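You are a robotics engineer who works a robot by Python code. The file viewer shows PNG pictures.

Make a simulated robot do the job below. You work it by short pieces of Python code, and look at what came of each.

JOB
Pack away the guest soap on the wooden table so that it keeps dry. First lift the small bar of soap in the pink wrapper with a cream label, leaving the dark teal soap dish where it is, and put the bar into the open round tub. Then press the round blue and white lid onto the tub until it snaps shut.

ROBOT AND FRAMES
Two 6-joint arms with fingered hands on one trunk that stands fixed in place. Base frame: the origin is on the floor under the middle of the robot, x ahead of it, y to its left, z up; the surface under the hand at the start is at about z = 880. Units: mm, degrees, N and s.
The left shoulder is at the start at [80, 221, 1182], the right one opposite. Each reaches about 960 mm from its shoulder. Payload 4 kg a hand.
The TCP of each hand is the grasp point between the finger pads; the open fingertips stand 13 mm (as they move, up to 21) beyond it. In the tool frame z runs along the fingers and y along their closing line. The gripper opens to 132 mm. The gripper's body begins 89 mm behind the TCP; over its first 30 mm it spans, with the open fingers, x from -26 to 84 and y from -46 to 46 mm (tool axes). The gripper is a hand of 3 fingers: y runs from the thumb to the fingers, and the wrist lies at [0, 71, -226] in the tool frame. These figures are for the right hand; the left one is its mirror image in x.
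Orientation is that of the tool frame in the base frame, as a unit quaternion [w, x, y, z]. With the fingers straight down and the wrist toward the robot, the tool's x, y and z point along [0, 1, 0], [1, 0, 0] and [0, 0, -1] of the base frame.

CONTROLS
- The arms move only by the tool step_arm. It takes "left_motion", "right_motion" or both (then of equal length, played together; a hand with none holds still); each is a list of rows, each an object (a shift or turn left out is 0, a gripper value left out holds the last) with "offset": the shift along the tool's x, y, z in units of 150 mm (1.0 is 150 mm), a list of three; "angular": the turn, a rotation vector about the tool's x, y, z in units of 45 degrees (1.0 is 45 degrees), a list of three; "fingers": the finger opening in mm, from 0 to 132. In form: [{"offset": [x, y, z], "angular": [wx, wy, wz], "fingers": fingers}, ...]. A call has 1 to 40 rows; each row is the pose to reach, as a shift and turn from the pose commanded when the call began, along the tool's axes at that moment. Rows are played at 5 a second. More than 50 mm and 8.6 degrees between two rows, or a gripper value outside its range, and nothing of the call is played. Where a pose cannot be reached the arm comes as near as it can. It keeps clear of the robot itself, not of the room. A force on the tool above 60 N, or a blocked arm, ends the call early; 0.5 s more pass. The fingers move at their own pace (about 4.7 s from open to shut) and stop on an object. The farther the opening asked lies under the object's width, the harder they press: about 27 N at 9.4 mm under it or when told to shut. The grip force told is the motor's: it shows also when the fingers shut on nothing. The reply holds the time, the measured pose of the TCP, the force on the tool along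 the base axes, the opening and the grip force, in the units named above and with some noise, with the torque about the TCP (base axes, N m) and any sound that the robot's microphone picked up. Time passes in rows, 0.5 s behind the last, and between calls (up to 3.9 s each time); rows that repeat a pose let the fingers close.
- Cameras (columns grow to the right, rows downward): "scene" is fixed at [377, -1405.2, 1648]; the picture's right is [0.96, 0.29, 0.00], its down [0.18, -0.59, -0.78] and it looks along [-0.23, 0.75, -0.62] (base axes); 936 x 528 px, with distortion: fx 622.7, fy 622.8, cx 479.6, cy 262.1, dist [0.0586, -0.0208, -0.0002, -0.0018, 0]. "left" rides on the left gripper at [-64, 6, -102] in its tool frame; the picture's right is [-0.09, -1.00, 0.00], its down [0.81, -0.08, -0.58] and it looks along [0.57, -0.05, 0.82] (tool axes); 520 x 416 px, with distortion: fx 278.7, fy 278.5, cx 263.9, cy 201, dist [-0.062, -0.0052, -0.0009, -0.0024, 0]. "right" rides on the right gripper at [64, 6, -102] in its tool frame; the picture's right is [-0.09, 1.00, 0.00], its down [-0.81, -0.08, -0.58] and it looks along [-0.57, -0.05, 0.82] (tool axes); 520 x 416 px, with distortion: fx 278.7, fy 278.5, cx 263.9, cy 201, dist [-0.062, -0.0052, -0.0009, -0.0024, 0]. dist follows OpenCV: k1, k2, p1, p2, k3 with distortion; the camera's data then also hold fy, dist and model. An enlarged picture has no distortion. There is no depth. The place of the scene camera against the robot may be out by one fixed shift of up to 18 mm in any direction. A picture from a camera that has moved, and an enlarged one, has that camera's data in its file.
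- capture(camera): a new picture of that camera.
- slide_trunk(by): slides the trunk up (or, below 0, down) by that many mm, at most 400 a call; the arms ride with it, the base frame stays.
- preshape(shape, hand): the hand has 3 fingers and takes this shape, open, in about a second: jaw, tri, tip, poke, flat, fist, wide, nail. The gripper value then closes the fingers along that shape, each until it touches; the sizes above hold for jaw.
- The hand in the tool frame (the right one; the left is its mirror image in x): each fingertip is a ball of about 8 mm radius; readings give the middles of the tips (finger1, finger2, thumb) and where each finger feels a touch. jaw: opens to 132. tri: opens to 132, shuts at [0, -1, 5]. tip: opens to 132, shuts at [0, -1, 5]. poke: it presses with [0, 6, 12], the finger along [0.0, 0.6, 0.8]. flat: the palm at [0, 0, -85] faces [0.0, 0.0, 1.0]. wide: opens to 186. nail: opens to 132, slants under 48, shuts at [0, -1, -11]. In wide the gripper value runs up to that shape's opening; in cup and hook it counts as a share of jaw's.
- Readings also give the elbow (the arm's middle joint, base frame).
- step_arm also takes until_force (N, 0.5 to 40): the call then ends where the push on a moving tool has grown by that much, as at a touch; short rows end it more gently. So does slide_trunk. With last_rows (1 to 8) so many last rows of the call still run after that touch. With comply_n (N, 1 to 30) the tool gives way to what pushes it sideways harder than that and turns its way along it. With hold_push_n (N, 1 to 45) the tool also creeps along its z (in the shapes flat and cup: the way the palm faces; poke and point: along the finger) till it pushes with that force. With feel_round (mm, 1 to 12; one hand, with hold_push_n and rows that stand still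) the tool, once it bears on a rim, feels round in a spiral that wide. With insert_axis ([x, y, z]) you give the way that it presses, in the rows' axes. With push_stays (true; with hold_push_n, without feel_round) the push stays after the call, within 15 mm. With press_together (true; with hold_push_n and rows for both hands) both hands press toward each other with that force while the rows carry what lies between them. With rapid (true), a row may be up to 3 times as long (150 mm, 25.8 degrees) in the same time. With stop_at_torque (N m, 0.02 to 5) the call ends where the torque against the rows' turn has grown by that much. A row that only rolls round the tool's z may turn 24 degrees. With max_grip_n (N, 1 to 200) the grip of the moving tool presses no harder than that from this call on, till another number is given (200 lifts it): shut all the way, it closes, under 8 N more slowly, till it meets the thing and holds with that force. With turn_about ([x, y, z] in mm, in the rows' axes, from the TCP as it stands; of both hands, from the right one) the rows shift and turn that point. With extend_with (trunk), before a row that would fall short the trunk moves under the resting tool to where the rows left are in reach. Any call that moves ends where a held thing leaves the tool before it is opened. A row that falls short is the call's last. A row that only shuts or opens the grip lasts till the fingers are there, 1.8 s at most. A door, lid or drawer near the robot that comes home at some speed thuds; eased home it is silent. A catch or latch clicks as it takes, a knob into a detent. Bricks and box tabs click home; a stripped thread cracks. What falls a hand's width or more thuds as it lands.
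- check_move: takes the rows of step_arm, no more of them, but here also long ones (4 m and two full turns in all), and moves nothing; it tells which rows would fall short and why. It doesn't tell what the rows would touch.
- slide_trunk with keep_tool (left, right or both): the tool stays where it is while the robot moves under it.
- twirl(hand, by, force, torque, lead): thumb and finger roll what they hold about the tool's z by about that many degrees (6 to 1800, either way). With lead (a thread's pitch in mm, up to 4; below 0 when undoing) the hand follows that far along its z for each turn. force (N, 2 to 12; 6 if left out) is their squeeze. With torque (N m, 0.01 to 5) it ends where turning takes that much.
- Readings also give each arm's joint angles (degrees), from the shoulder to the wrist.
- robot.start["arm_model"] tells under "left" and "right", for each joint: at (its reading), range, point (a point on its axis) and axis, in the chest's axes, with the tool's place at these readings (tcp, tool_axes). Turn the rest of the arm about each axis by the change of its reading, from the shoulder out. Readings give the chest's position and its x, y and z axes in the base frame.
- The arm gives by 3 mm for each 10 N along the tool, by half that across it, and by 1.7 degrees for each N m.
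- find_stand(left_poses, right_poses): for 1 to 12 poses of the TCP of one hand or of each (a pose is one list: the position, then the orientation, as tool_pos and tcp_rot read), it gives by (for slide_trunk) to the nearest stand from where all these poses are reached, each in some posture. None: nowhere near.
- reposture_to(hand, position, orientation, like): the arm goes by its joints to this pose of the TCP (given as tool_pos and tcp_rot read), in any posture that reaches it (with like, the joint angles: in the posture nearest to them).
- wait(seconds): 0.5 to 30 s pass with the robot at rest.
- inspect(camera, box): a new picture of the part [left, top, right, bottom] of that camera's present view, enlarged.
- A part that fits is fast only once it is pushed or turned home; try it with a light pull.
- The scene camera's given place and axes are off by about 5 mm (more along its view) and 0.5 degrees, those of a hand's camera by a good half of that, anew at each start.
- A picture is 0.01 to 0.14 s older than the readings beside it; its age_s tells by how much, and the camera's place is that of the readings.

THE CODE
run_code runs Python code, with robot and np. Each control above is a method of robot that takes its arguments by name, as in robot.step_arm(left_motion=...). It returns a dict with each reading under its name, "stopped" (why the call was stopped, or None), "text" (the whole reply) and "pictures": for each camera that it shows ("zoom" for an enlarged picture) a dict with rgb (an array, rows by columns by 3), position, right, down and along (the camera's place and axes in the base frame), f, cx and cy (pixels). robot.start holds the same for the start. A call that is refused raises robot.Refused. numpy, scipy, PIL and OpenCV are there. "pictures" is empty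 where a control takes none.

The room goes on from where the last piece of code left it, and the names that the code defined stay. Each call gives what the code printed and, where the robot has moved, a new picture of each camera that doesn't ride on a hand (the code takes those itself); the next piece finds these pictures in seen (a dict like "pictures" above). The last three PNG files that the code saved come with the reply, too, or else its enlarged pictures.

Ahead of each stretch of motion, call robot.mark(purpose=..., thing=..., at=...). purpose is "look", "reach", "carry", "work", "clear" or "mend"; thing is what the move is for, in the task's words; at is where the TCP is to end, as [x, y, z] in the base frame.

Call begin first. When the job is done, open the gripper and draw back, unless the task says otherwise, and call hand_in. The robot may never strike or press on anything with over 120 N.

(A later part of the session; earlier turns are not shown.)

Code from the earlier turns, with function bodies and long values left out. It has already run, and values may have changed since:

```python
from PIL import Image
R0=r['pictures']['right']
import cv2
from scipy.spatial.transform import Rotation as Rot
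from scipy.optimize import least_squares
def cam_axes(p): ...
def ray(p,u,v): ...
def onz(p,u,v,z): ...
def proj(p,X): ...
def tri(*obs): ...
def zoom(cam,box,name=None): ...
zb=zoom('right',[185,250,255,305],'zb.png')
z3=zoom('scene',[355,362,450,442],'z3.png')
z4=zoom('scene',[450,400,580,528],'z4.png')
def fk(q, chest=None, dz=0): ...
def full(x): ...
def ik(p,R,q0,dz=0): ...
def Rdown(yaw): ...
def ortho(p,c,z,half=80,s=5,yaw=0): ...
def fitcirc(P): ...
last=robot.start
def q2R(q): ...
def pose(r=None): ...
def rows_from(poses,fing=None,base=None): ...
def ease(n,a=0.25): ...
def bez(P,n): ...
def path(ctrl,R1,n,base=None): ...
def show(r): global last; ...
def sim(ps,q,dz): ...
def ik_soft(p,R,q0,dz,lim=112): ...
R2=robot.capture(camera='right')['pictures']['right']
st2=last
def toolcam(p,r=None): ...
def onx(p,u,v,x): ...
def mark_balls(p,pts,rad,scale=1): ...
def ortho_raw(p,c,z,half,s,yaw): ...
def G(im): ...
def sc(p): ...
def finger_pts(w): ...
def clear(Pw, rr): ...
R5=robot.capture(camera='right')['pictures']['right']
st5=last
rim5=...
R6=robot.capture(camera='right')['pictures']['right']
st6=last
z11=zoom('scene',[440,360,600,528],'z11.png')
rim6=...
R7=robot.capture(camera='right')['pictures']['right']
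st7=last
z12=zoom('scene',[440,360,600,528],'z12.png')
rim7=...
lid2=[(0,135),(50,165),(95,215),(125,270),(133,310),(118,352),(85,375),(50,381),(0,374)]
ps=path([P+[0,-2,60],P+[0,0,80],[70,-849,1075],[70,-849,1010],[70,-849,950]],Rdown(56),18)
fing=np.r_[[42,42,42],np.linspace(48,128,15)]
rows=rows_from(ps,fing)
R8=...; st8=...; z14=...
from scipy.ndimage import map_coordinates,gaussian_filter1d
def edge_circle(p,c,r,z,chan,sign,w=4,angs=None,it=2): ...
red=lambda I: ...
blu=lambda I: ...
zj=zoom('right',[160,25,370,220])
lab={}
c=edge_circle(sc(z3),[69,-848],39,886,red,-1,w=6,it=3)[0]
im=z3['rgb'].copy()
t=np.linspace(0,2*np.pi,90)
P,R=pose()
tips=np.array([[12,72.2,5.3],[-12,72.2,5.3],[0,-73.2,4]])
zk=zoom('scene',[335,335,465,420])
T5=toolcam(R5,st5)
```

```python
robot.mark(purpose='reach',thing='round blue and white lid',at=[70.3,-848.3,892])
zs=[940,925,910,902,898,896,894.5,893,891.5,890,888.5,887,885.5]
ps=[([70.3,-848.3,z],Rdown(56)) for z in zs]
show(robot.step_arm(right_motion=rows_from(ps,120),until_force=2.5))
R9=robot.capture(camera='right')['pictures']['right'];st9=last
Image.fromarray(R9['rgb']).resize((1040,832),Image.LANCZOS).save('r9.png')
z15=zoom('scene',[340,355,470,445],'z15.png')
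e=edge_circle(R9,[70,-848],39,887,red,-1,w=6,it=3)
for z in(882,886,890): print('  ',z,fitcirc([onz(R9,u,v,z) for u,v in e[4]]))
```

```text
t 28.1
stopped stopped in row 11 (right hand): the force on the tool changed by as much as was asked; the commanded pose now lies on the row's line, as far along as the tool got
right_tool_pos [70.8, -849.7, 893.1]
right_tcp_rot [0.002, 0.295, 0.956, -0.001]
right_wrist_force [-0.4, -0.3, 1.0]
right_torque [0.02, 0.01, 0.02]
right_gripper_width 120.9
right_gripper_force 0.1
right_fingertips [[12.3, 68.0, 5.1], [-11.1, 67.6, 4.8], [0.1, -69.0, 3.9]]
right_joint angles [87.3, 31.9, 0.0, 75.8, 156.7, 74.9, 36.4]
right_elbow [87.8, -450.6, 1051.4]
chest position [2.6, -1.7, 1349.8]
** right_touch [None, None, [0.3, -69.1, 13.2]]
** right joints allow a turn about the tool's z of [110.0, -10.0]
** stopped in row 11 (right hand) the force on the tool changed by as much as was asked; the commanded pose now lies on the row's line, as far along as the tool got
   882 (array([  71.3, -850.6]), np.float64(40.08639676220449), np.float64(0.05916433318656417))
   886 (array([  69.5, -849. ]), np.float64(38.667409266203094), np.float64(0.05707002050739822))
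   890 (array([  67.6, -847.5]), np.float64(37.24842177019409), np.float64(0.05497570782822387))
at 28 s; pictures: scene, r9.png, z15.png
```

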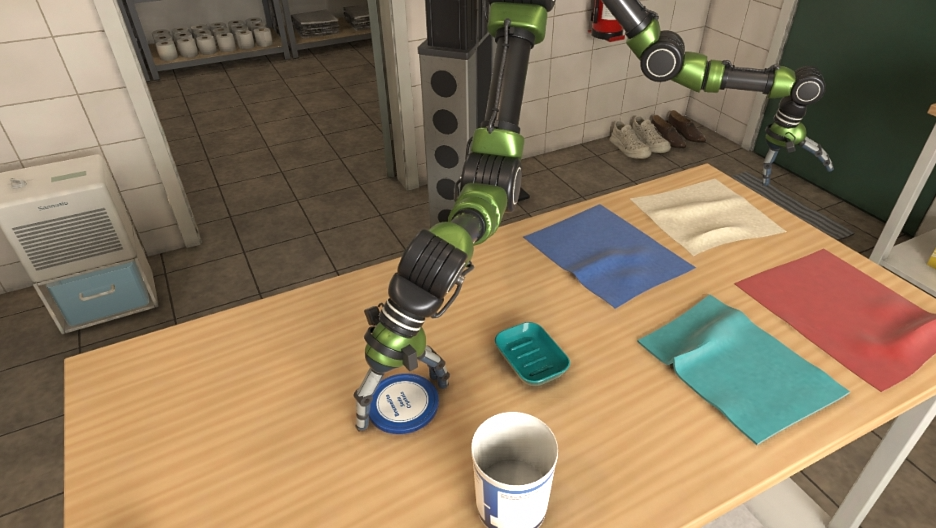

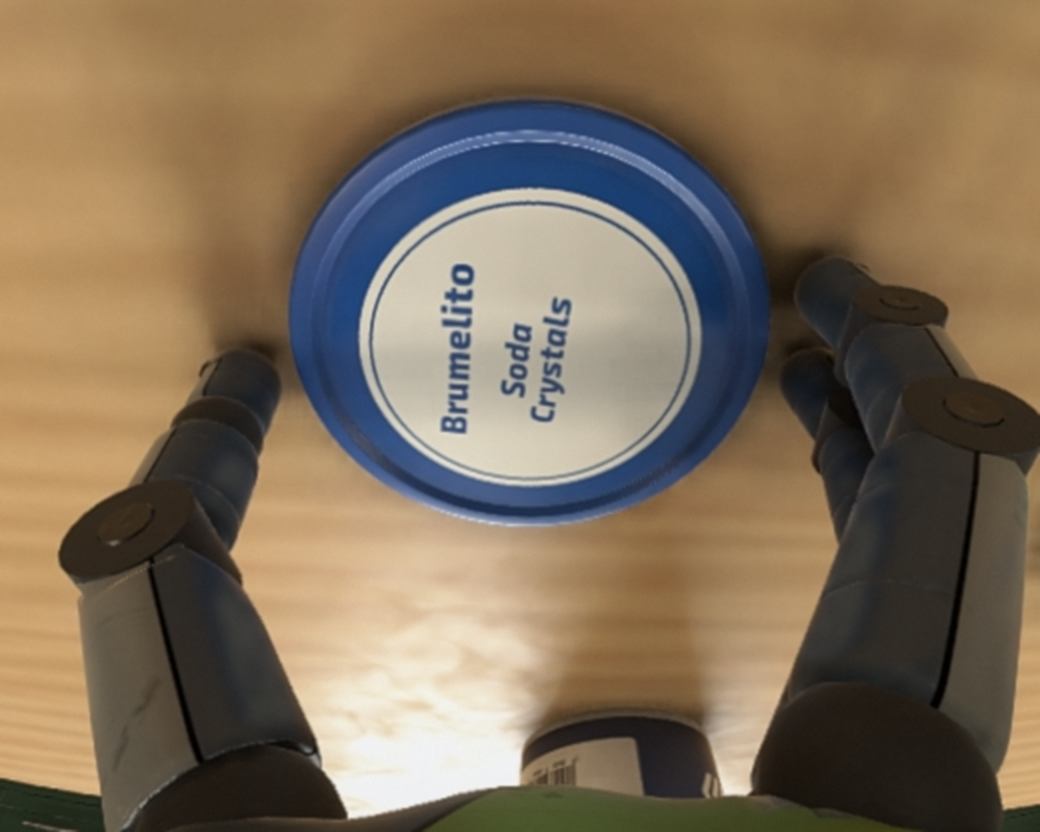

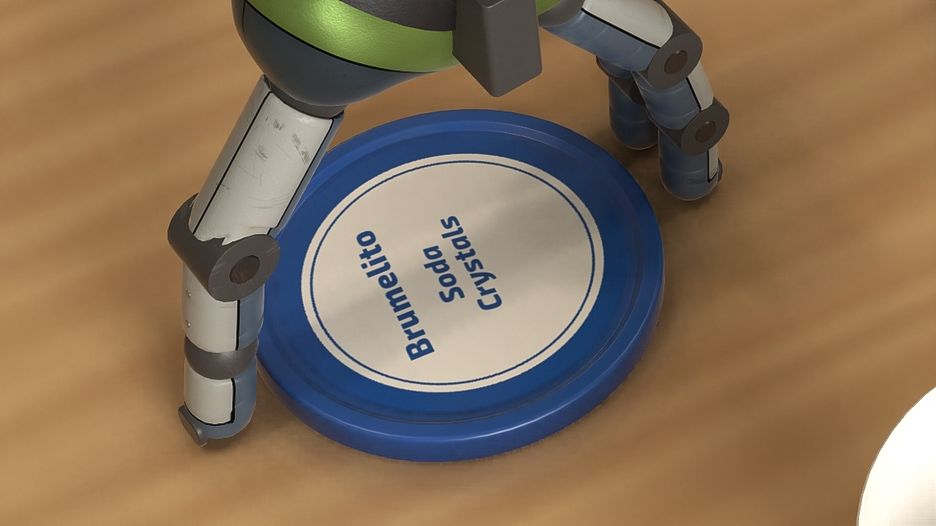

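```python
show(robot.step_arm(right_motion=[dict(offset=[1/150,0,0.7/150],fingers=96)],max_grip_n=16))
R10=robot.capture(camera='right')['pictures']['right'];st10=last
Image.fromarray(R10['rgb']).resize((1040,832),Image.LANCZOS).save('r10.png')
z16=zoom('scene',[340,355,470,445],'z16.png')
# fixed nominal hand camera in tool frame
def tc(p):
    d=dict(p);d['position']=np.array([64,6,-102.])
    d['right'],d['down'],d['along']=TAX.T;return d
TAX=Rot.from_matrix([cam_axes(toolcam(p,s)) for p,s in((R0,robot.start),(R2,st2),(R5,st5),(R6,st6),(R7,st7),(R8,st8),(R9,st9),(R10,st10))]).mean().as_matrix()
print([toolcam(p,s)['position'] for p,s in((R0,robot.start),(R2,st2),(R5,st5),(R6,st6),(R7,st7),(R8,st8),(R9,st9),(R10,st10))])
def circle3d(p,uv,r,x0):
    rs=np.array([ray(p,u,v)[1] for u,v in uv]);o=p['position']
    def f(x):
        n=np.array([x[3],x[4],1.]);X=o+rs*(((x[:3]-o)@n)/(rs@n))[:,None];return np.linalg.norm(X-x[:3],axis=1)-r
    s=least_squares(f,[*x0,0,0],loss='soft_l1',f_scale=.2);return s.x[:3],np.degrees(s.x[3:]),round(float(np.std(s.fun)),2)
def lid_in_tool(p,c=(0,0),z=6):
    T=tc(p);e=edge_circle(T,c,39,z,red,-1,w=6,it=3);return circle3d(T,e[4],39.2,[*e[0],z])
print(lid_in_tool(R8,z=62),lid_in_tool(R9),lid_in_tool(R10))
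```

```text
t 28.9
stopped None
right_tool_pos [69.7, -846.7, 893.5]
right_tcp_rot [0.002, 0.295, 0.956, 0.0]
right_wrist_force [1.0, 0.5, 4.0]
right_torque [0.08, -0.06, 0.0]
right_gripper_width 107.6
right_gripper_force 16.0
right_fingertips [[11.5, 62.8, 5.0], [-12.5, 61.4, 6.1], [-0.4, -60.8, 5.0]]
right_joint angles [87.3, 31.7, 0.0, 76.1, 156.8, 75.1, 36.3]
right_elbow [89.4, -450.1, 1051.9]
chest position [2.6, -1.7, 1349.6]
** right_touch [[9.9, 58.4, 6.1], [-11.4, 57.6, 6.1], [-0.4, -54.2, 5.1]]
** right joints allow a turn about the tool's z of [110.0, -10.0]
[array([  63.7,    6. , -102.5]), array([  63.2,    6.6, -102.4]), array([  65. ,    6.8, -102.6]), array([  64.5,    6. , -101.4]), array([  65.7,    5.4, -102. ]), array([  63.7,    5.6, -102.2]), array([  66.9,    5.5, -102.2]), array([  64. ,    5.7, -102. ])]
(array([-2.3,  0.3, 64.2]), array([ 0.3, -0.5]), 0.08) (array([-2.3,  0.3,  8.8]), array([ 0.3, -0.1]), 0.06) (array([-2.9,  1.8,  9.2]), array([ 0.3, -0.2]), 0.05)
at 29 s; pictures: scene, r10.png, z16.png
```

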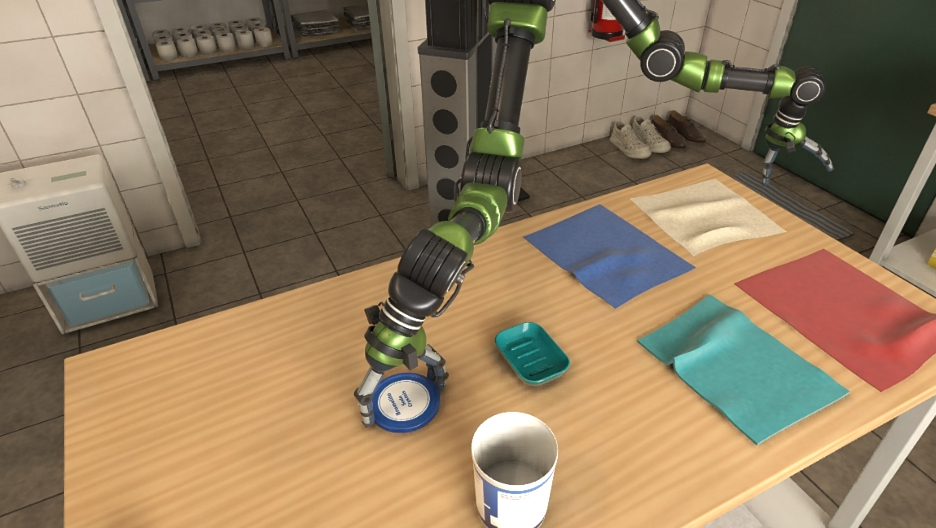

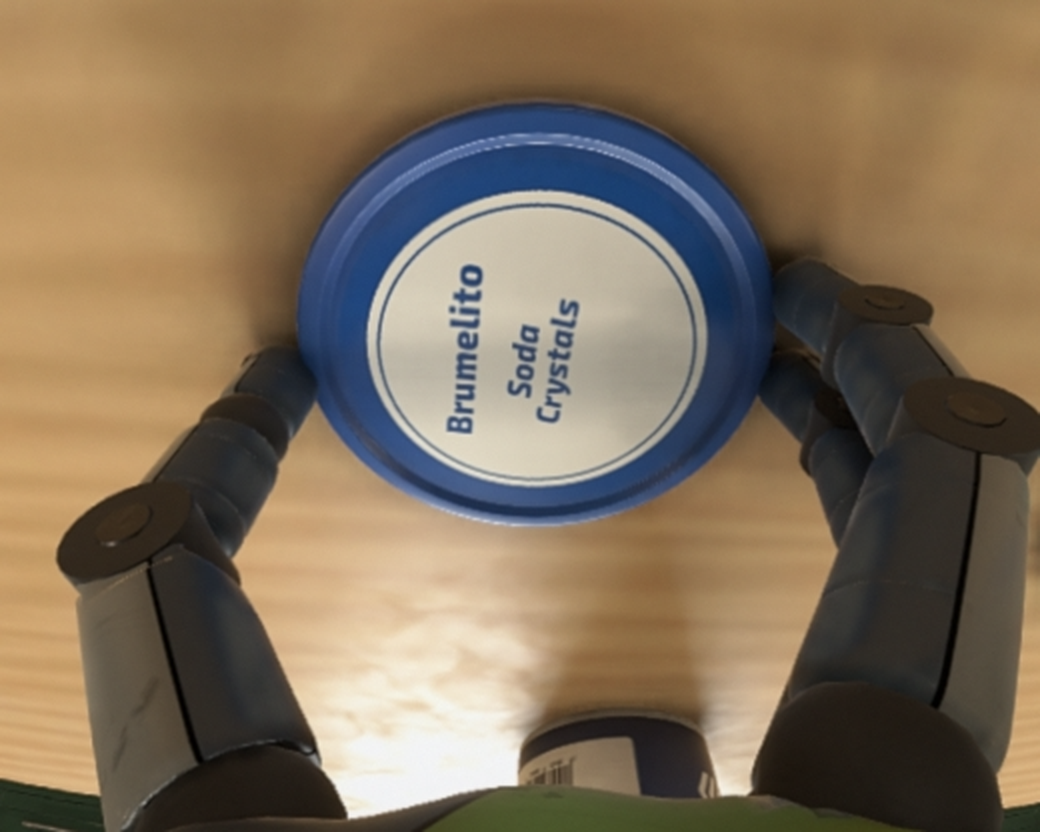

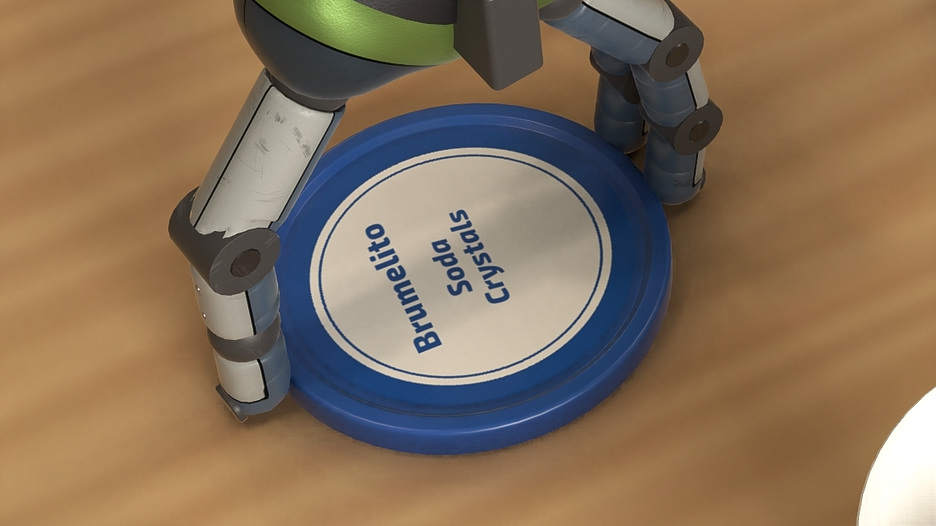

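```python
wh=lambda I:I[...,2]/(I[...,0]+10)
def scene_rim(p,angs):
    return edge_circle(sc(p),[269,-960],52,1003,wh,-1,w=3.5,angs=angs,it=3)[:4]
print('z4',scene_rim(z4,np.arange(10,200,3)));print('z14',scene_rim(z14,np.arange(10,200,3)))
an=np.r_[np.arange(5,50,2),np.arange(150,200,2)]
print('z11',scene_rim(z11,an));print('z12',scene_rim(z12,an))
for p,s,rim in((R5,st5,rim5),(R6,st6,rim6),(R7,st7,rim7)):
    c,tl,e=circle3d(tc(p),np.array(rim)/2-.25,51.6,[0,0,20]);P,R=pose(s);print(c,tl,e,'base',P+R@c)
```

```text
z4 (array([ 268.4, -960.7]), np.float64(52.49), 0.04, 64)
z14 (array([ 270. , -958.3]), np.float64(52.5), 0.05, 64)
z11 (array([ 269.2, -959.8]), np.float64(52.48), 0.06, 48)
z12 (array([ 269.9, -958.2]), np.float64(52.48), 0.06, 48)
[-6.4 -1.9 47.3] [0.1 0.4] 0.23 base [ 274.  -964.  1001.4]
[14.9  5.1  1.6] [-102.3   -7.5] 0.26 base [ 258.5 -955.   991.3]
[12.6  5.5  6.7] [-94.9  -6.4] 0.41 base [ 260.6 -954.8  991.6]
at 29 s; pictures: none, as the robot has not moved
```

```python
def circ_level(p,uv,r,z0=20):
    c,rr,e=fitcirc([onz(p,u,v,z0) for u,v in uv]);o=p['position'];return o+(np.r_[c,z0]-o)*r/rr
for p,s,rim,sh in((R5,st5,rim5,[1.6,2.4,0]),(R6,st6,rim6,[.8,1.5,0]),(R7,st7,rim7,[0,0,0])):
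    c=circ_level(tc(p),np.array(rim)/2-.25,52.06);P,R=pose(s);print(c,'base',P+R@c+sh)
c,_,_=lid_in_tool(R10);print(Rdown(73)@c)
```

```text
[-7.1 -1.9 48.8] base [ 276.3 -961.8  999.9]
[-3.3  3.8 -7.7] base [ 276.3 -959.9 1000.6]
[-4.3  4.6 -2.3] base [ 276.5 -960.5 1000.6]
[ 3.3  0.8 -9.2]
at 29 s; pictures: none, as the robot has not moved
```

```python
P,R=pose()
ps=path([P+[0,0,90],P+[0,0,190],[215,-928,1062],[273,-961.5,1062],[273,-961.5,1030]],Rdown(73),18)
for p,_ in ps: print(p,round(np.hypot(p[0]-274,p[1]+960)))
rows=rows_from(ps)
c=robot.check_move(right_motion=rows);print(c['text'])
ok=all(p[2]>1027 or np.hypot(p[0]-274,p[1]+960)>135 for p,_ in ps)
if ok and c['text'].startswith('every row'):
    robot.mark(purpose='carry',thing='round blue and white lid onto the tub',at=[273,-961.5,1018])
    show(robot.step_arm(right_motion=rows))
    R11=robot.capture(camera='right')['pictures']['right'];st11=last
    Image.fromarray(R11['rgb']).resize((1040,832),Image.LANCZOS).save('r11.png')
    z17=zoom('scene',[450,385,580,500],'z17.png')
    print(lid_in_tool(R11))
```

```text
[  69.7 -846.7  898.3] 234
[  69.8 -846.7  908.5] 234
[  70.1 -846.9  924.3] 233
[  71.7 -847.8  945.6] 231
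[  75.9 -850.2  969.8] 226
[  83.8 -854.6  992.9] 217
[  96.1 -861.5 1013.2] 203
[ 112.3 -870.6 1029.6] 185
[ 131.2 -881.3 1041.6] 163
[ 151.6 -892.7 1049.7] 140
[ 172.8 -904.7 1054.7] 115
[ 194.3 -916.8 1057.1] 91
[ 215.9 -929.  1057.2] 66
[ 237.3 -941.2 1054.9] 41
[ 255.3 -951.4 1050. ] 21
[ 267.4 -958.3 1042.9] 7
[ 272.4 -961.2 1034.7] 2
[ 273.  -961.5 1030. ] 2
every row is in reach
right fingertips at the last pose, as now bent (base frame): [[280.0, -898.0, 1023.0], [303.0, -905.0, 1022.0], [257.0, -1017.0, 1023.0]]
t 33.9
stopped None
right_tool_pos [274.3, -962.5, 1029.0]
right_tcp_rot [-0.002, 0.145, 0.989, -0.003]
right_wrist_force [0.8, 0.1, -0.5]
right_torque [-0.04, 0.0, -0.01]
right_gripper_width 106.6
right_gripper_force 15.8
right_fingertips [[11.7, 61.9, 5.5], [-12.5, 61.4, 6.1], [-0.6, -58.5, 4.9]]
right_joint angles [72.4, 66.4, 0.0, 33.4, 156.5, 66.6, 37.2]
right_elbow [189.1, -563.8, 1235.3]
chest position [3.3, -3.5, 1352.0]
** right_touch [[9.3, 57.1, 6.2], [-11.3, 57.4, 4.8], [0.5, -53.0, 3.8]]
** right joints allow a turn about the tool's z of [10.0, -10.0]
(array([-3.1,  1.9,  9.1]), array([ 0.2, -0.4]), 0.05)
at 34 s; pictures: scene, r11.png, z17.png
```

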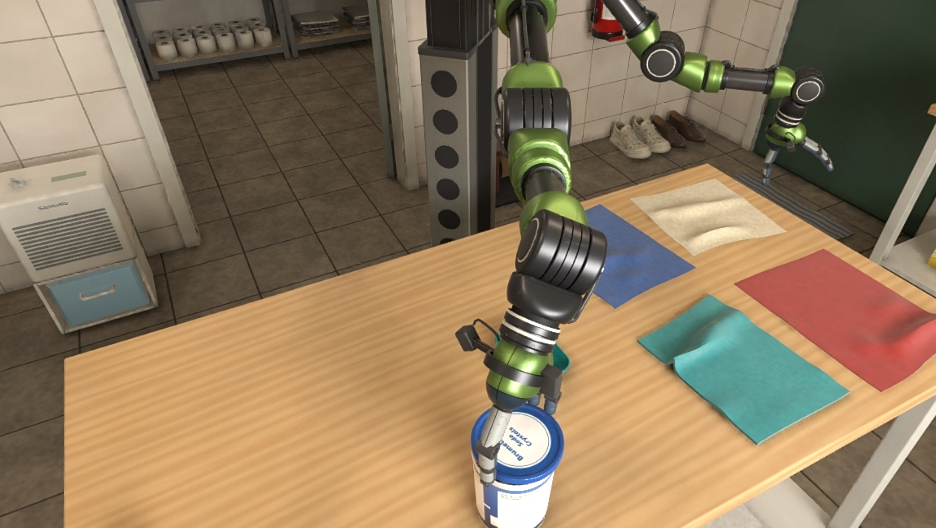

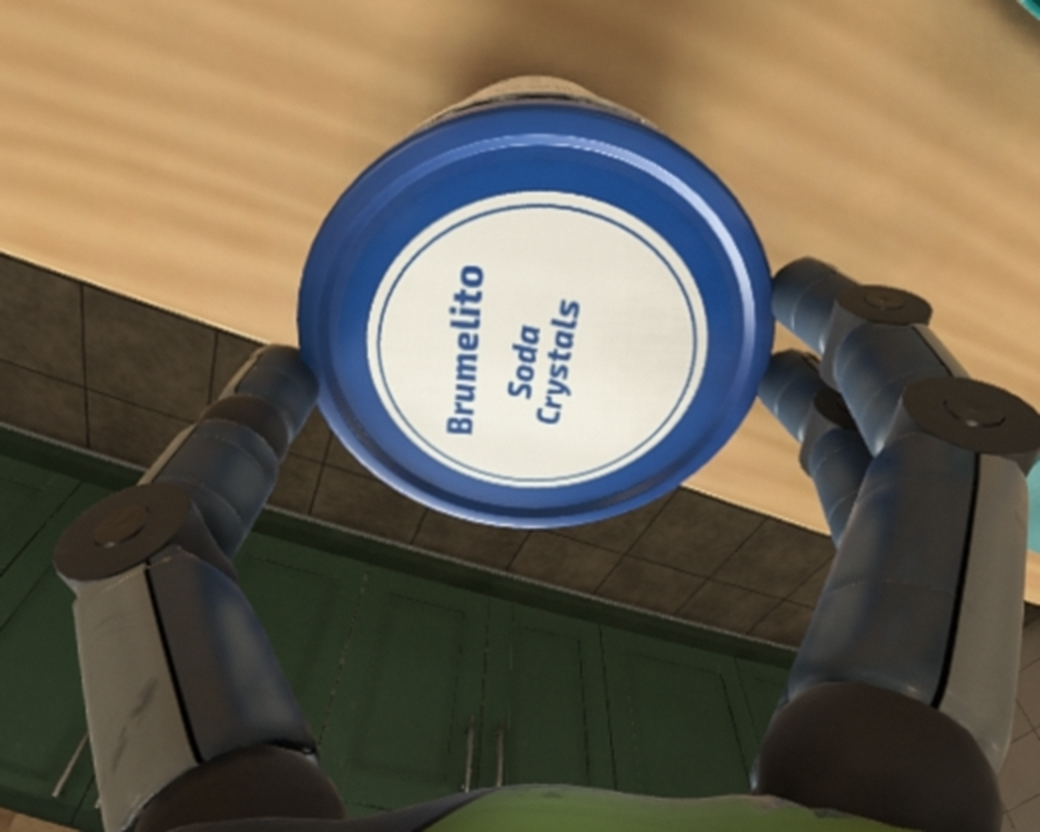

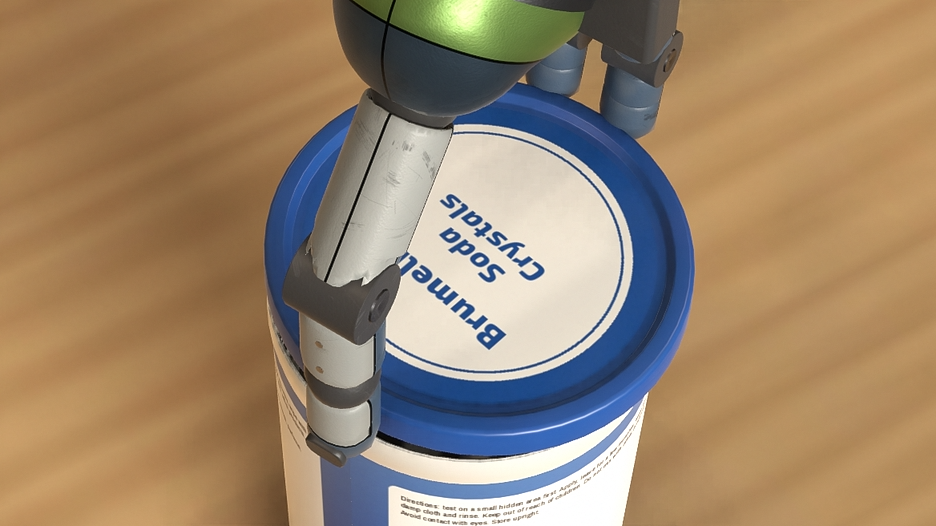

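```python
e=edge_circle(sc(z17),[272,-958],39.5,1022,red,-1,w=6,it=3,angs=np.arange(-100,95,3))
for z in(1016,1019,1022,1025): print('scene lid',z,fitcirc([onz(sc(z17),u,v,z) for u,v in e[4]]))
print('scene tub [270,-958.3] at 1003')
zl=zoom('right',[195,20,345,110]);Image.fromarray(zl['rgb']).resize((1040,834),Image.BICUBIC).save('a.png')
P,R=pose();ct=R.T@(np.array([276.4,-960.7,1000.4])-P);print('tub in tool',ct)
im=cv2.resize(zl['rgb'],None,fx=2.5,fy=2.5,interpolation=cv2.INTER_CUBIC);t=np.linspace(-1,1,40)
for u,v in (proj(tc(zl),np.c_[ct[0]+52.06*np.cos(t),ct[1]+52.06*np.sin(t),np.full(40,ct[2])])+.5)*2.5-.5: cv2.circle(im,(int(round(u)),int(round(v))),1,(255,0,0),-1)
Image.fromarray(im).save('a.png')
for s in(st5,st6,st7,st11):
    a,b,_=fk(s['right_joint angles'],dz=170);print(a,np.array(s['right_tool_pos'])-a)
```

```text
scene lid 1016 (array([ 272.5, -955.1]), np.float64(39.76172267008264), np.float64(0.05754715418258426))
scene lid 1019 (array([ 272.9, -957.2]), np.float64(39.57407326652176), np.float64(0.057275569139646695))
scene lid 1022 (array([ 273.4, -959.3]), np.float64(39.386423862962964), np.float64(0.05700398409670211))
scene lid 1025 (array([ 273.8, -961.5]), np.float64(39.198774459392915), np.float64(0.056732399053746545))
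scene tub [270,-958.3] at 1003
tub in tool [-1.6  2.5 28.6]
[ 265.9 -957.  1053.3] [ 2.7 -3.2 -4.6]
[ 268.4 -963.8  996.1] [ 2.8 -0.4 -3.1]
[ 268.1 -961.9 1002.3] [ 3.  -1.8 -4. ]
[ 271.2 -959.6 1032.7] [ 3.1 -2.9 -3.7]
at 34 s; pictures: a.png
```

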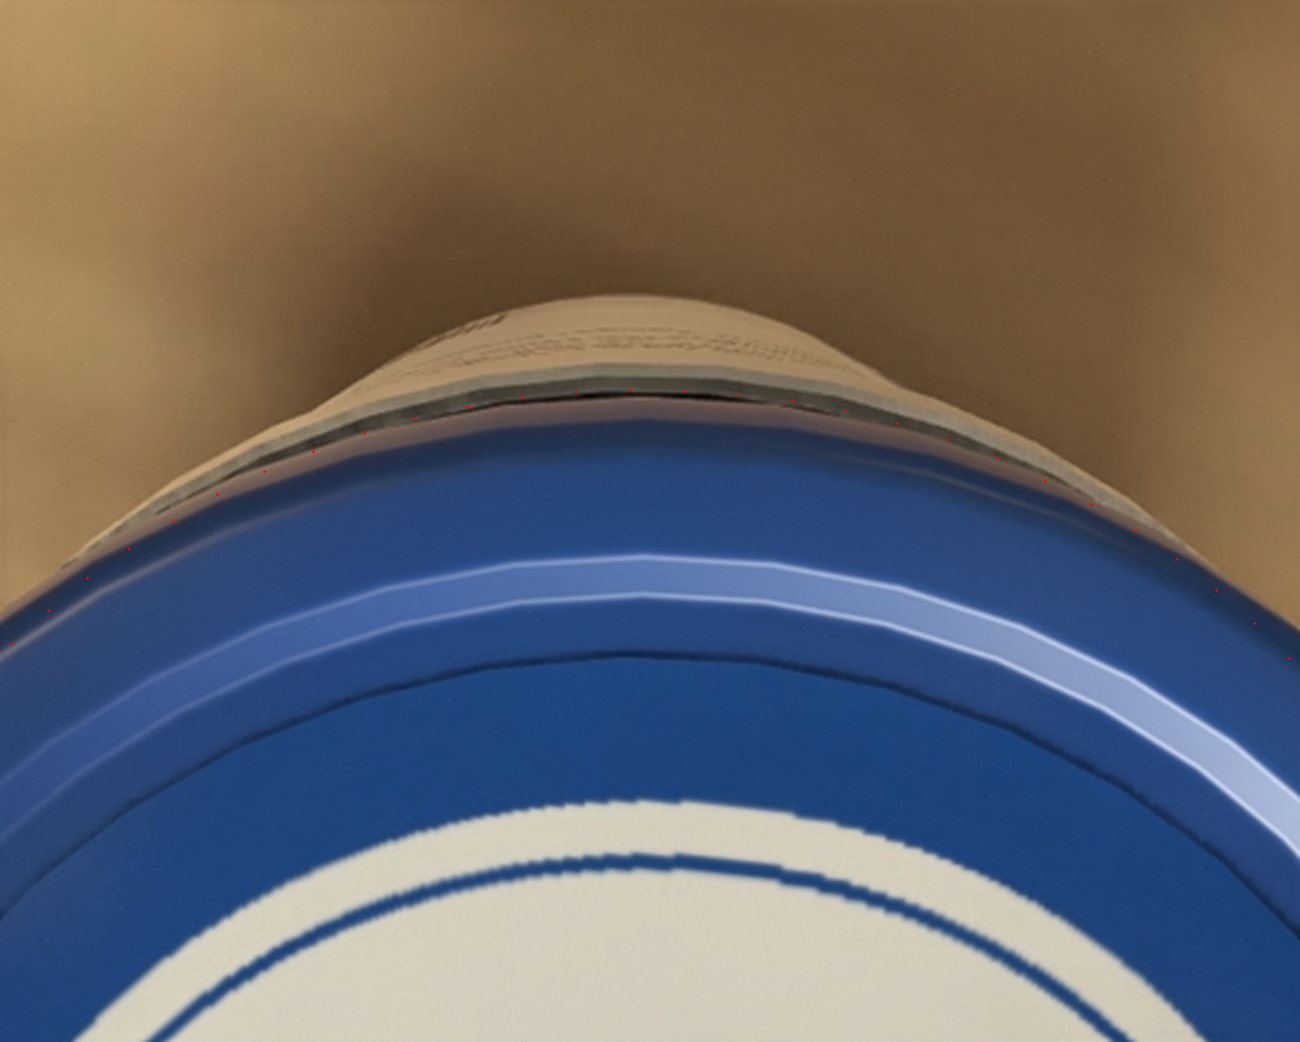

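```python
robot.mark(purpose='carry',thing='round blue and white lid onto the tub',at=[271.4,-961.2,1014])
rows=[dict(offset=[x/150,y/150,z/150]) for x,y,z in[(2,.3,2.5),(3.1,.5,5.5),(3.1,.5,8),(3.1,.5,10)]+[(3.1,.5,z) for z in np.arange(11.5,23,1.5)]]
show(robot.step_arm(right_motion=rows,until_force=3))
R12=robot.capture(camera='right')['pictures']['right'];st12=last
Image.fromarray(R12['rgb']).resize((1040,832),Image.LANCZOS).save('r12.png')
z18=zoom('scene',[450,385,580,500],'z18.png')
print(lid_in_tool(R12))
def scene_lid(p,zs,z0=1012,angs=np.arange(-100,95,3)):
    e=edge_circle(sc(p),[270,-958],39.5,z0,red,-1,w=6,it=3,angs=angs)
    for z in zs: print('scene lid',z,fitcirc([onz(sc(p),u,v,z) for u,v in e[4]]))
    print(circle3d(sc(p),e[4],39.4,[270,-958,z0]))
scene_lid(z18,(1004,1007,1010,1013))
```

```text
t 36.0
stopped stopped in row 8 (right hand): the force on the tool changed by as much as was asked; the commanded pose now lies on the row's line, as far along as the tool got
right_tool_pos [271.6, -960.6, 1016.1]
right_tcp_rot [-0.002, 0.145, 0.989, -0.004]
right_wrist_force [0.2, -0.4, 1.9]
right_torque [-0.05, 0.02, -0.01]
right_gripper_width 106.3
right_gripper_force 16.4
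right_fingertips [[11.7, 61.9, 5.5], [-12.5, 61.4, 6.1], [-0.6, -58.5, 4.9]]
right_joint angles [72.6, 65.0, 0.0, 34.3, 156.5, 65.9, 37.3]
right_elbow [186.0, -562.0, 1229.0]
chest position [3.2, -3.1, 1352.0]
** right_touch [[9.2, 56.5, 5.3], [-10.9, 57.2, 4.9], [-0.2, -53.6, 4.0]]
** right joints allow a turn about the tool's z of [10.0, -10.0]
** stopped in row 8 (right hand) the force on the tool changed by as much as was asked; the commanded pose now lies on the row's line, as far along as the tool got
(array([-3.1,  1.9,  8.7]), array([-0.6, -0.6]), 0.04)
scene lid 1004 (array([ 269. , -952.8]), np.float64(39.481854064735735), np.float64(0.12549720675080817))
scene lid 1007 (array([ 269.4, -954.9]), np.float64(39.29897768748886), np.float64(0.12491591503929768))
scene lid 1010 (array([ 269.8, -957. ]), np.float64(39.116101310281365), np.float64(0.12433462332777896))
scene lid 1013 (array([ 270.3, -959.1]), np.float64(38.933224933054), np.float64(0.12375333161627713))
(array([ 270.2, -961.3, 1016.1]), array([-0.6,  1.3]), 0.04)
at 36 s; pictures: scene, r12.png, z18.png
```

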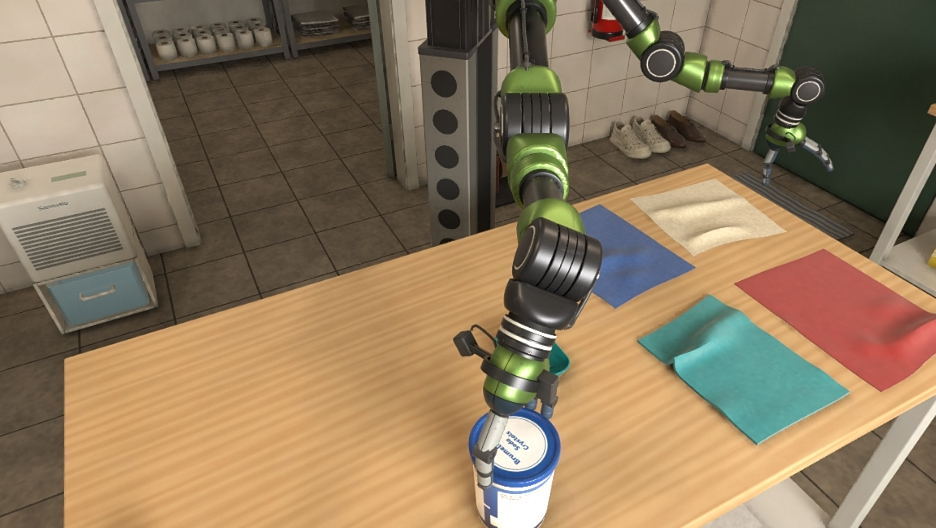

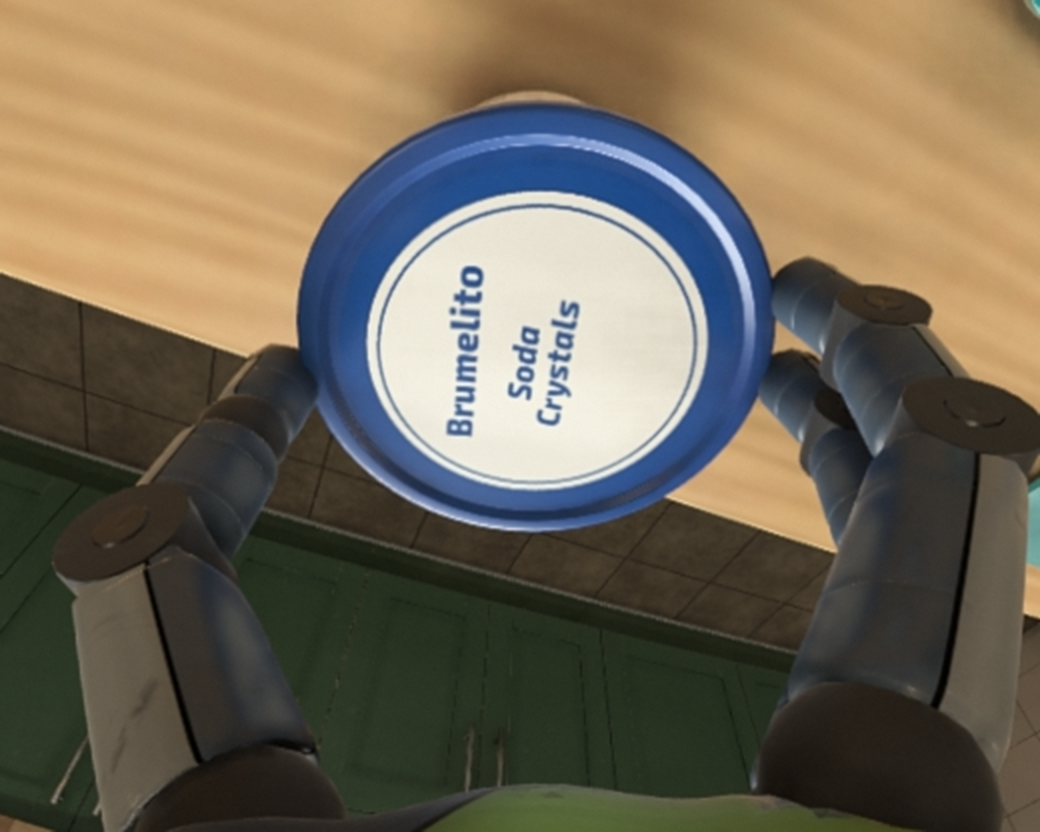

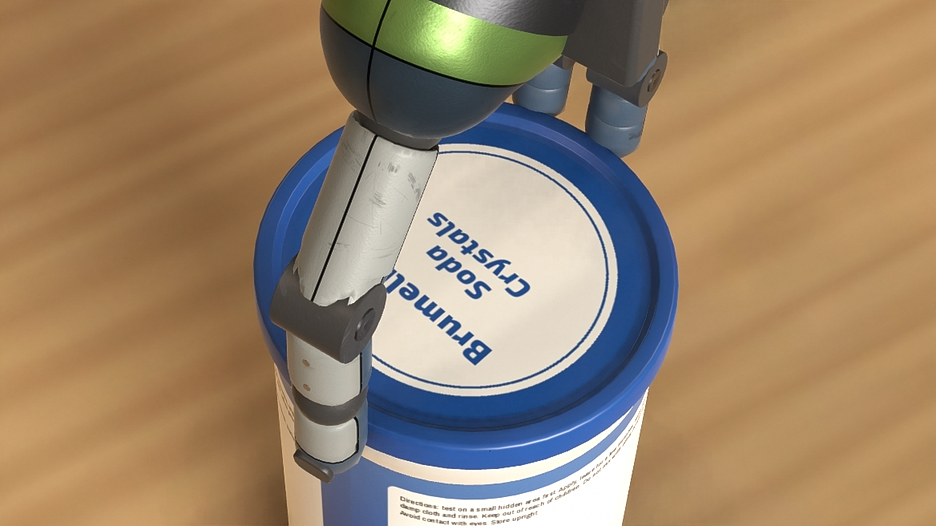

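```python
robot.mark(purpose='work',thing='press the round blue and white lid onto the tub',at=[271.5,-960.8,1009])
show(robot.step_arm(right_motion=[dict() for _ in range(8)],hold_push_n=28,max_grip_n=27))
print(last['text'][-700:])
R13=robot.capture(camera='right')['pictures']['right'];st13=last
Image.fromarray(R13['rgb']).resize((1040,832),Image.LANCZOS).save('r13.png')
z19=zoom('scene',[450,385,580,500],'z19.png')
print(lid_in_tool(R13))
scene_lid(z19,(1001,1004,1007,1010),1007)
```

```text
t 38.2
stopped None
right_tool_pos [269.6, -960.0, 1002.2]
right_tcp_rot [0.0, 0.144, 0.99, -0.007]
right_wrist_force [-1.2, -2.2, 13.6]
right_torque [-0.17, 0.04, 0.11]
right_gripper_width 101.5
right_gripper_force 16.0
right_fingertips [[11.8, 59.9, 5.1], [-12.3, 61.2, 5.8], [0.2, -58.8, 4.1]]
right_joint angles [72.7, 65.6, 0.0, 30.0, 156.0, 62.2, 38.7]
right_elbow [186.1, -565.9, 1229.1]
chest position [1.6, 1.0, 1351.2]
** left_mean force [0.03, -0.14, 0.09]
** right_mean force [0.15, -0.5, 16.22]
** right_touch [[9.0, 56.4, 2.2], [-11.3, 55.8, 2.0], [0.8, -52.4, -0.3]]
** right joints allow a turn about the tool's z of [10.0, -10.0]
** heard snap
ght_tcp_rot: [0.0, 0.144, 0.99, -0.007]
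right_wrist_force: [-1.2, -2.2, 13.6]
right_mean force: [0.15, -0.5, 16.22]
right_torque: [-0.17, 0.04, 0.11]
right_gripper_width: 101.5
right_gripper_force: 16.0
right_shape: jaw
right_fingertips: [[11.8, 59.9, 5.1], [-12.3, 61.2, 5.8], [0.2, -58.8, 4.1]]
right_touch: [[9.0, 56.4, 2.2], [-11.3, 55.8, 2.0], [0.8, -52.4, -0.3]]
right_joint angles: [72.7, 65.6, 0.0, 30.0, 156.0, 62.2, 38.7]
right_elbow: [186.1, -565.9, 1229.1]
right joints allow a turn about the tool's z of: [10.0, -10.0]
trunk travel left (down, up): [-604.0, 236.0]
chest position: [1.6, 1.0, 1351.2]
chest axes: [[1.0, 0.0, -0.0017], [0.0, 1.0, -0.001], [0.0017, 0.001, 1.0]]
heard: snap
(array([-4.3,  1.6,  0.4]), array([0.5, 0.6]), 0.05)
scene lid 1001 (array([ 269. , -955.1]), np.float64(39.975940995477444), np.float64(0.04804224884954068))
scene lid 1004 (array([ 269.4, -957.2]), np.float64(39.791629765223), np.float64(0.0478207474722287))
scene lid 1007 (array([ 269.9, -959.3]), np.float64(39.60731853497797), np.float64(0.0475992460949228))
scene lid 1010 (array([ 270.3, -961.3]), np.float64(39.42300730471297), np.float64(0.047377744717619026))
(array([ 270.4, -962.3, 1011.4]), array([-0.2,  0.1]), 0.04)
at 38 s; pictures: scene, r13.png, z19.png
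```

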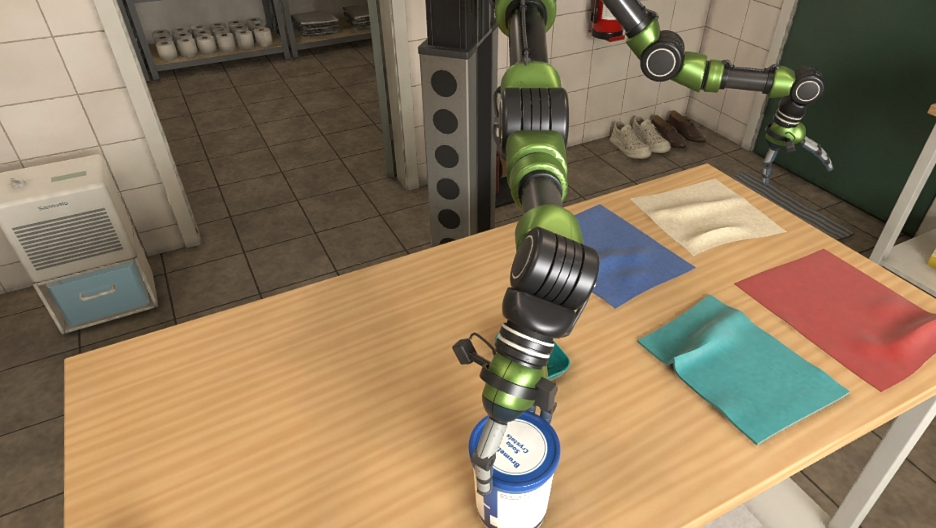

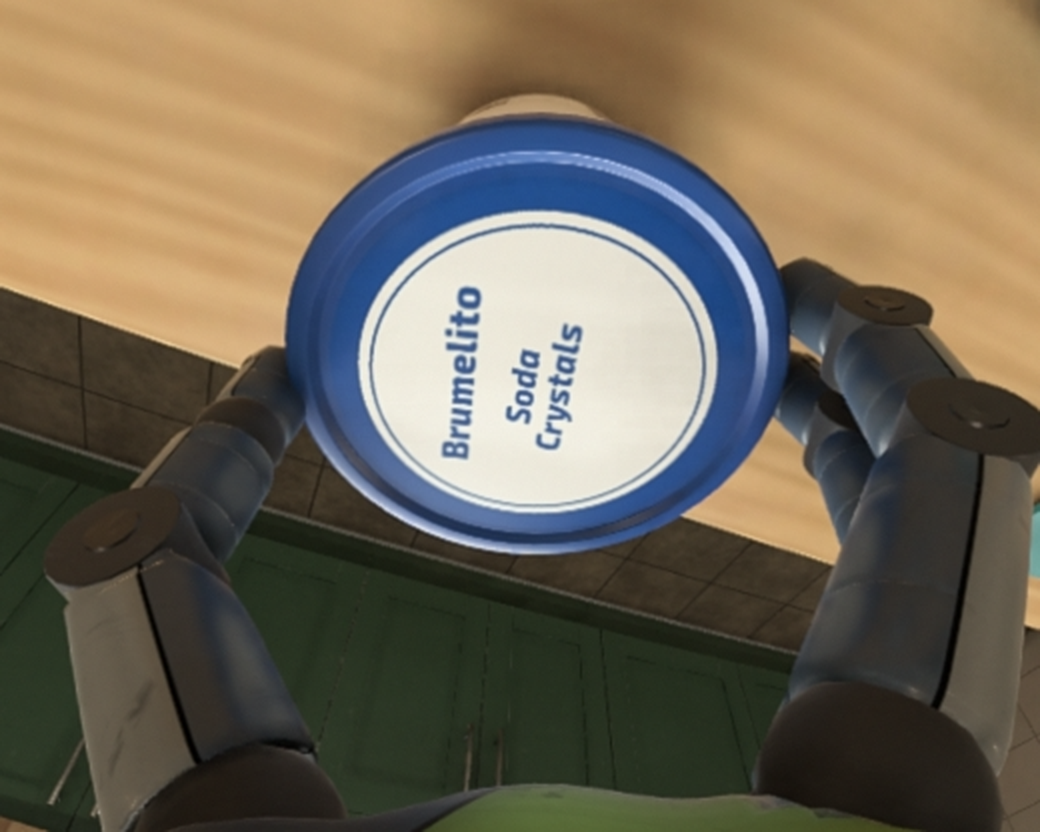

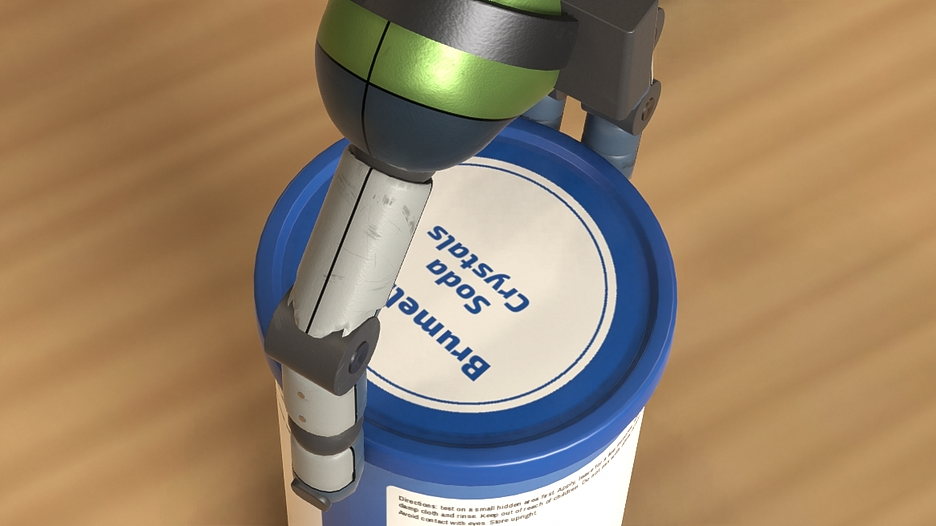

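```python
zb0=zoom('scene',[450,440,580,528])
robot.mark(purpose='work',thing='check the lid on the tub with a light pull',at=[270,-960,1008])
show(robot.step_arm(right_motion=[dict(offset=[0,0,-z/150]) for z in(3,6.5,10)]))
R14=robot.capture(camera='right')['pictures']['right'];st14=last
z20=zoom('scene',[450,385,580,500],'z20.png')
zb1=zoom('scene',[450,440,580,528])
Image.fromarray(np.hstack([zb0['rgb'][:,170:770],zb1['rgb'][:,170:770]])).save('a.png')
print(lid_in_tool(R14,z=1))
scene_lid(z20,(1004,1007,1010),1008)
def shift(a,b,box):
    l,t,r,bt=box;m=cv2.matchTemplate(b['rgb'],a['rgb'][t:bt,l:r],cv2.TM_CCOEFF_NORMED);_,s,_,loc=cv2.minMaxLoc(m);return loc[0]-l,loc[1]-t,round(s,2)
print('tub text',shift(z19,z20,(390,470,560,505)),'lid text',shift(z19,z20,(430,220,540,380)))
```

```text
t 39.3
stopped None
right_tool_pos [269.6, -959.5, 999.8]
right_tcp_rot [-0.002, 0.145, 0.989, -0.005]
right_wrist_force [-0.1, -0.4, 1.4]
right_torque [-0.18, 0.04, -0.03]
right_gripper_width 102.2
right_gripper_force 18.7
right_fingertips [[12.2, 59.7, 6.4], [-12.3, 61.2, 5.8], [0.2, -58.8, 4.1]]
right_joint angles [72.6, 64.4, 0.0, 32.7, 155.9, 63.7, 38.4]
right_elbow [181.2, -558.4, 1222.1]
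chest position [2.3, -3.7, 1350.8]
** right_touch [[10.4, 56.1, -0.2], [-11.6, 57.2, -0.3], [0.9, -52.7, -1.6]]
** right joints allow a turn about the tool's z of [10.0, -10.0]
(array([-5.6,  1.4, -0.6]), array([ 1., -1.]), 0.34)
scene lid 1004 (array([ 270.1, -956.9]), np.float64(39.80598554920715), np.float64(0.05011482974888125))
scene lid 1007 (array([ 270.5, -959. ]), np.float64(39.62160782424906), np.float64(0.04988270238994296))
scene lid 1010 (array([ 271. , -961.1]), np.float64(39.43723009929258), np.float64(0.04965057503101688))
(array([ 271.2, -962.7, 1012.2]), array([-0.2,  0.2]), 0.04)
tub text (2, 0, 0.98) lid text (3, 0, 0.97)
at 39 s; pictures: scene, z20.png, a.png
```

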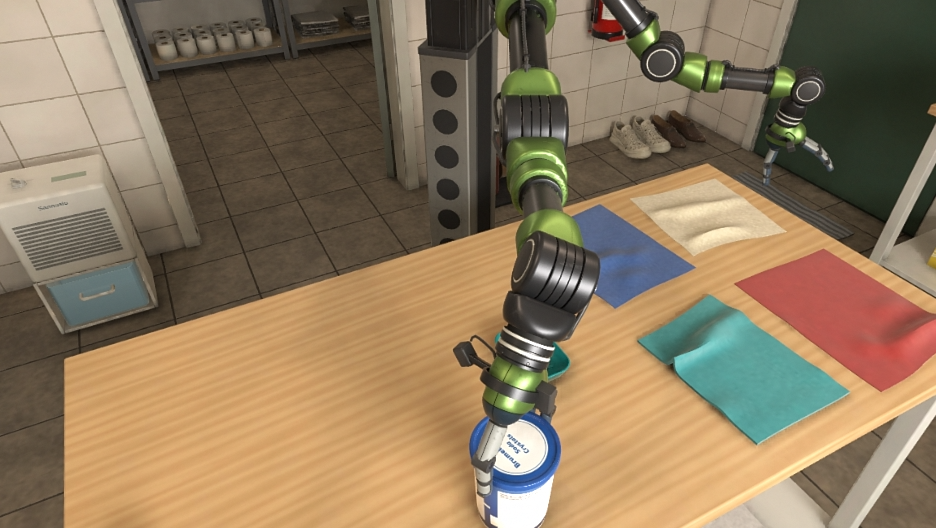

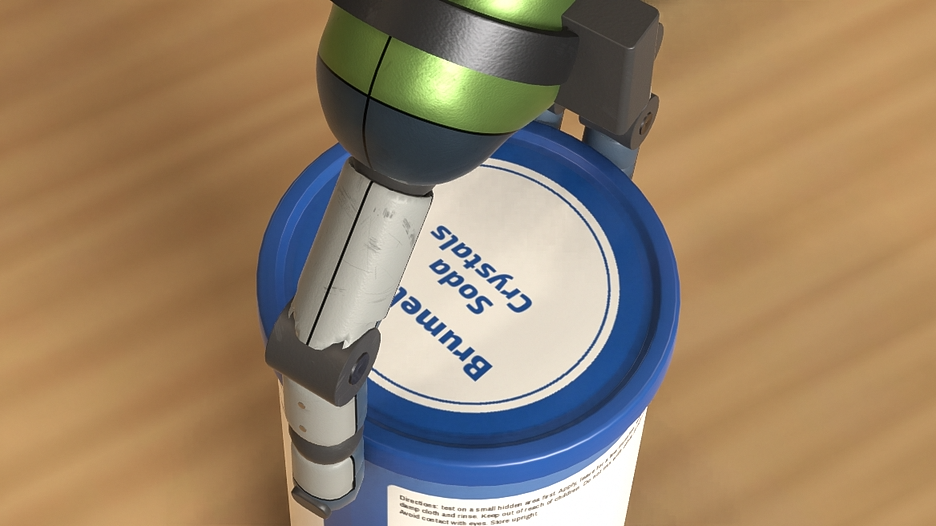

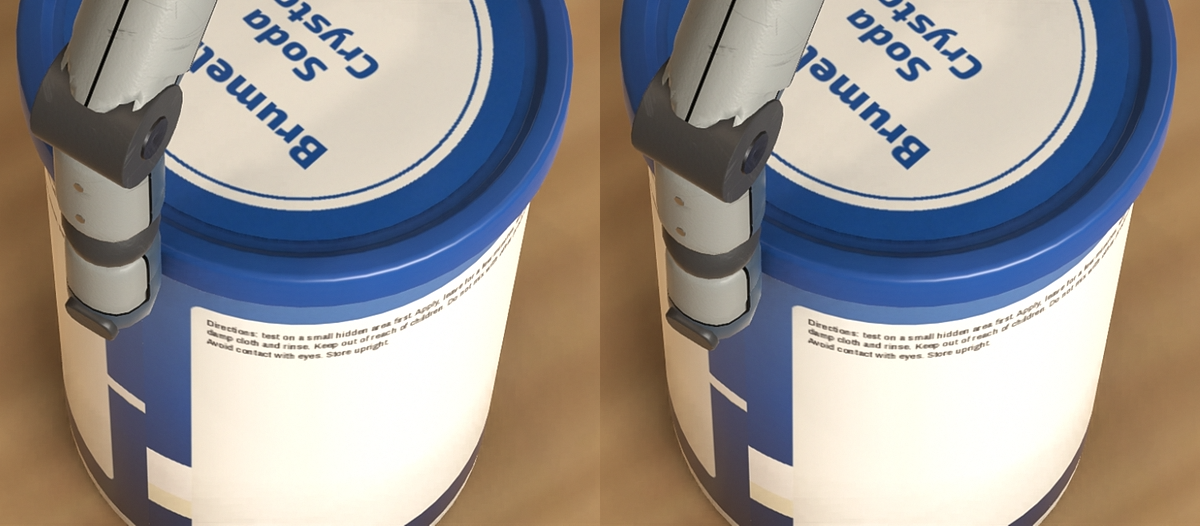

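```python
show(robot.step_arm(right_motion=[dict(offset=[0,0,-z/150]) for z in(3,5.5)]))
z21=zoom('scene',[450,385,580,500],'z21.png')
zb2=zoom('scene',[450,440,580,528])
Image.fromarray(np.hstack([zb1['rgb'][:,170:770],zb2['rgb'][:,170:770]])).save('a.png')
print('tub text',shift(z20,z21,(390,470,560,505)),'lid text',shift(z20,z21,(430,220,540,380)))
```

```text
t 40.2
stopped None
right_tool_pos [269.7, -961.0, 1004.6]
right_tcp_rot [-0.002, 0.146, 0.989, 0.001]
right_wrist_force [-0.1, 0.5, -2.0]
right_torque [0.01, 0.01, 0.03]
right_gripper_width 102.3
right_gripper_force 18.3
right_fingertips [[12.2, 59.7, 6.4], [-12.3, 61.2, 5.8], [0.2, -58.8, 4.1]]
right_joint angles [72.8, 65.4, 0.0, 31.5, 156.5, 64.1, 38.0]
right_elbow [184.8, -562.7, 1230.5]
chest position [2.5, -4.1, 1350.9]
** right_touch [[10.3, 55.7, -0.9], [-10.7, 55.9, -0.3], [0.5, -53.3, -1.5]]
** right joints allow a turn about the tool's z of [10.0, -10.0]
tub text (1, -7, 0.97) lid text (2, -8, 0.91)
at 41 s; pictures: scene, z21.png, a.png
```

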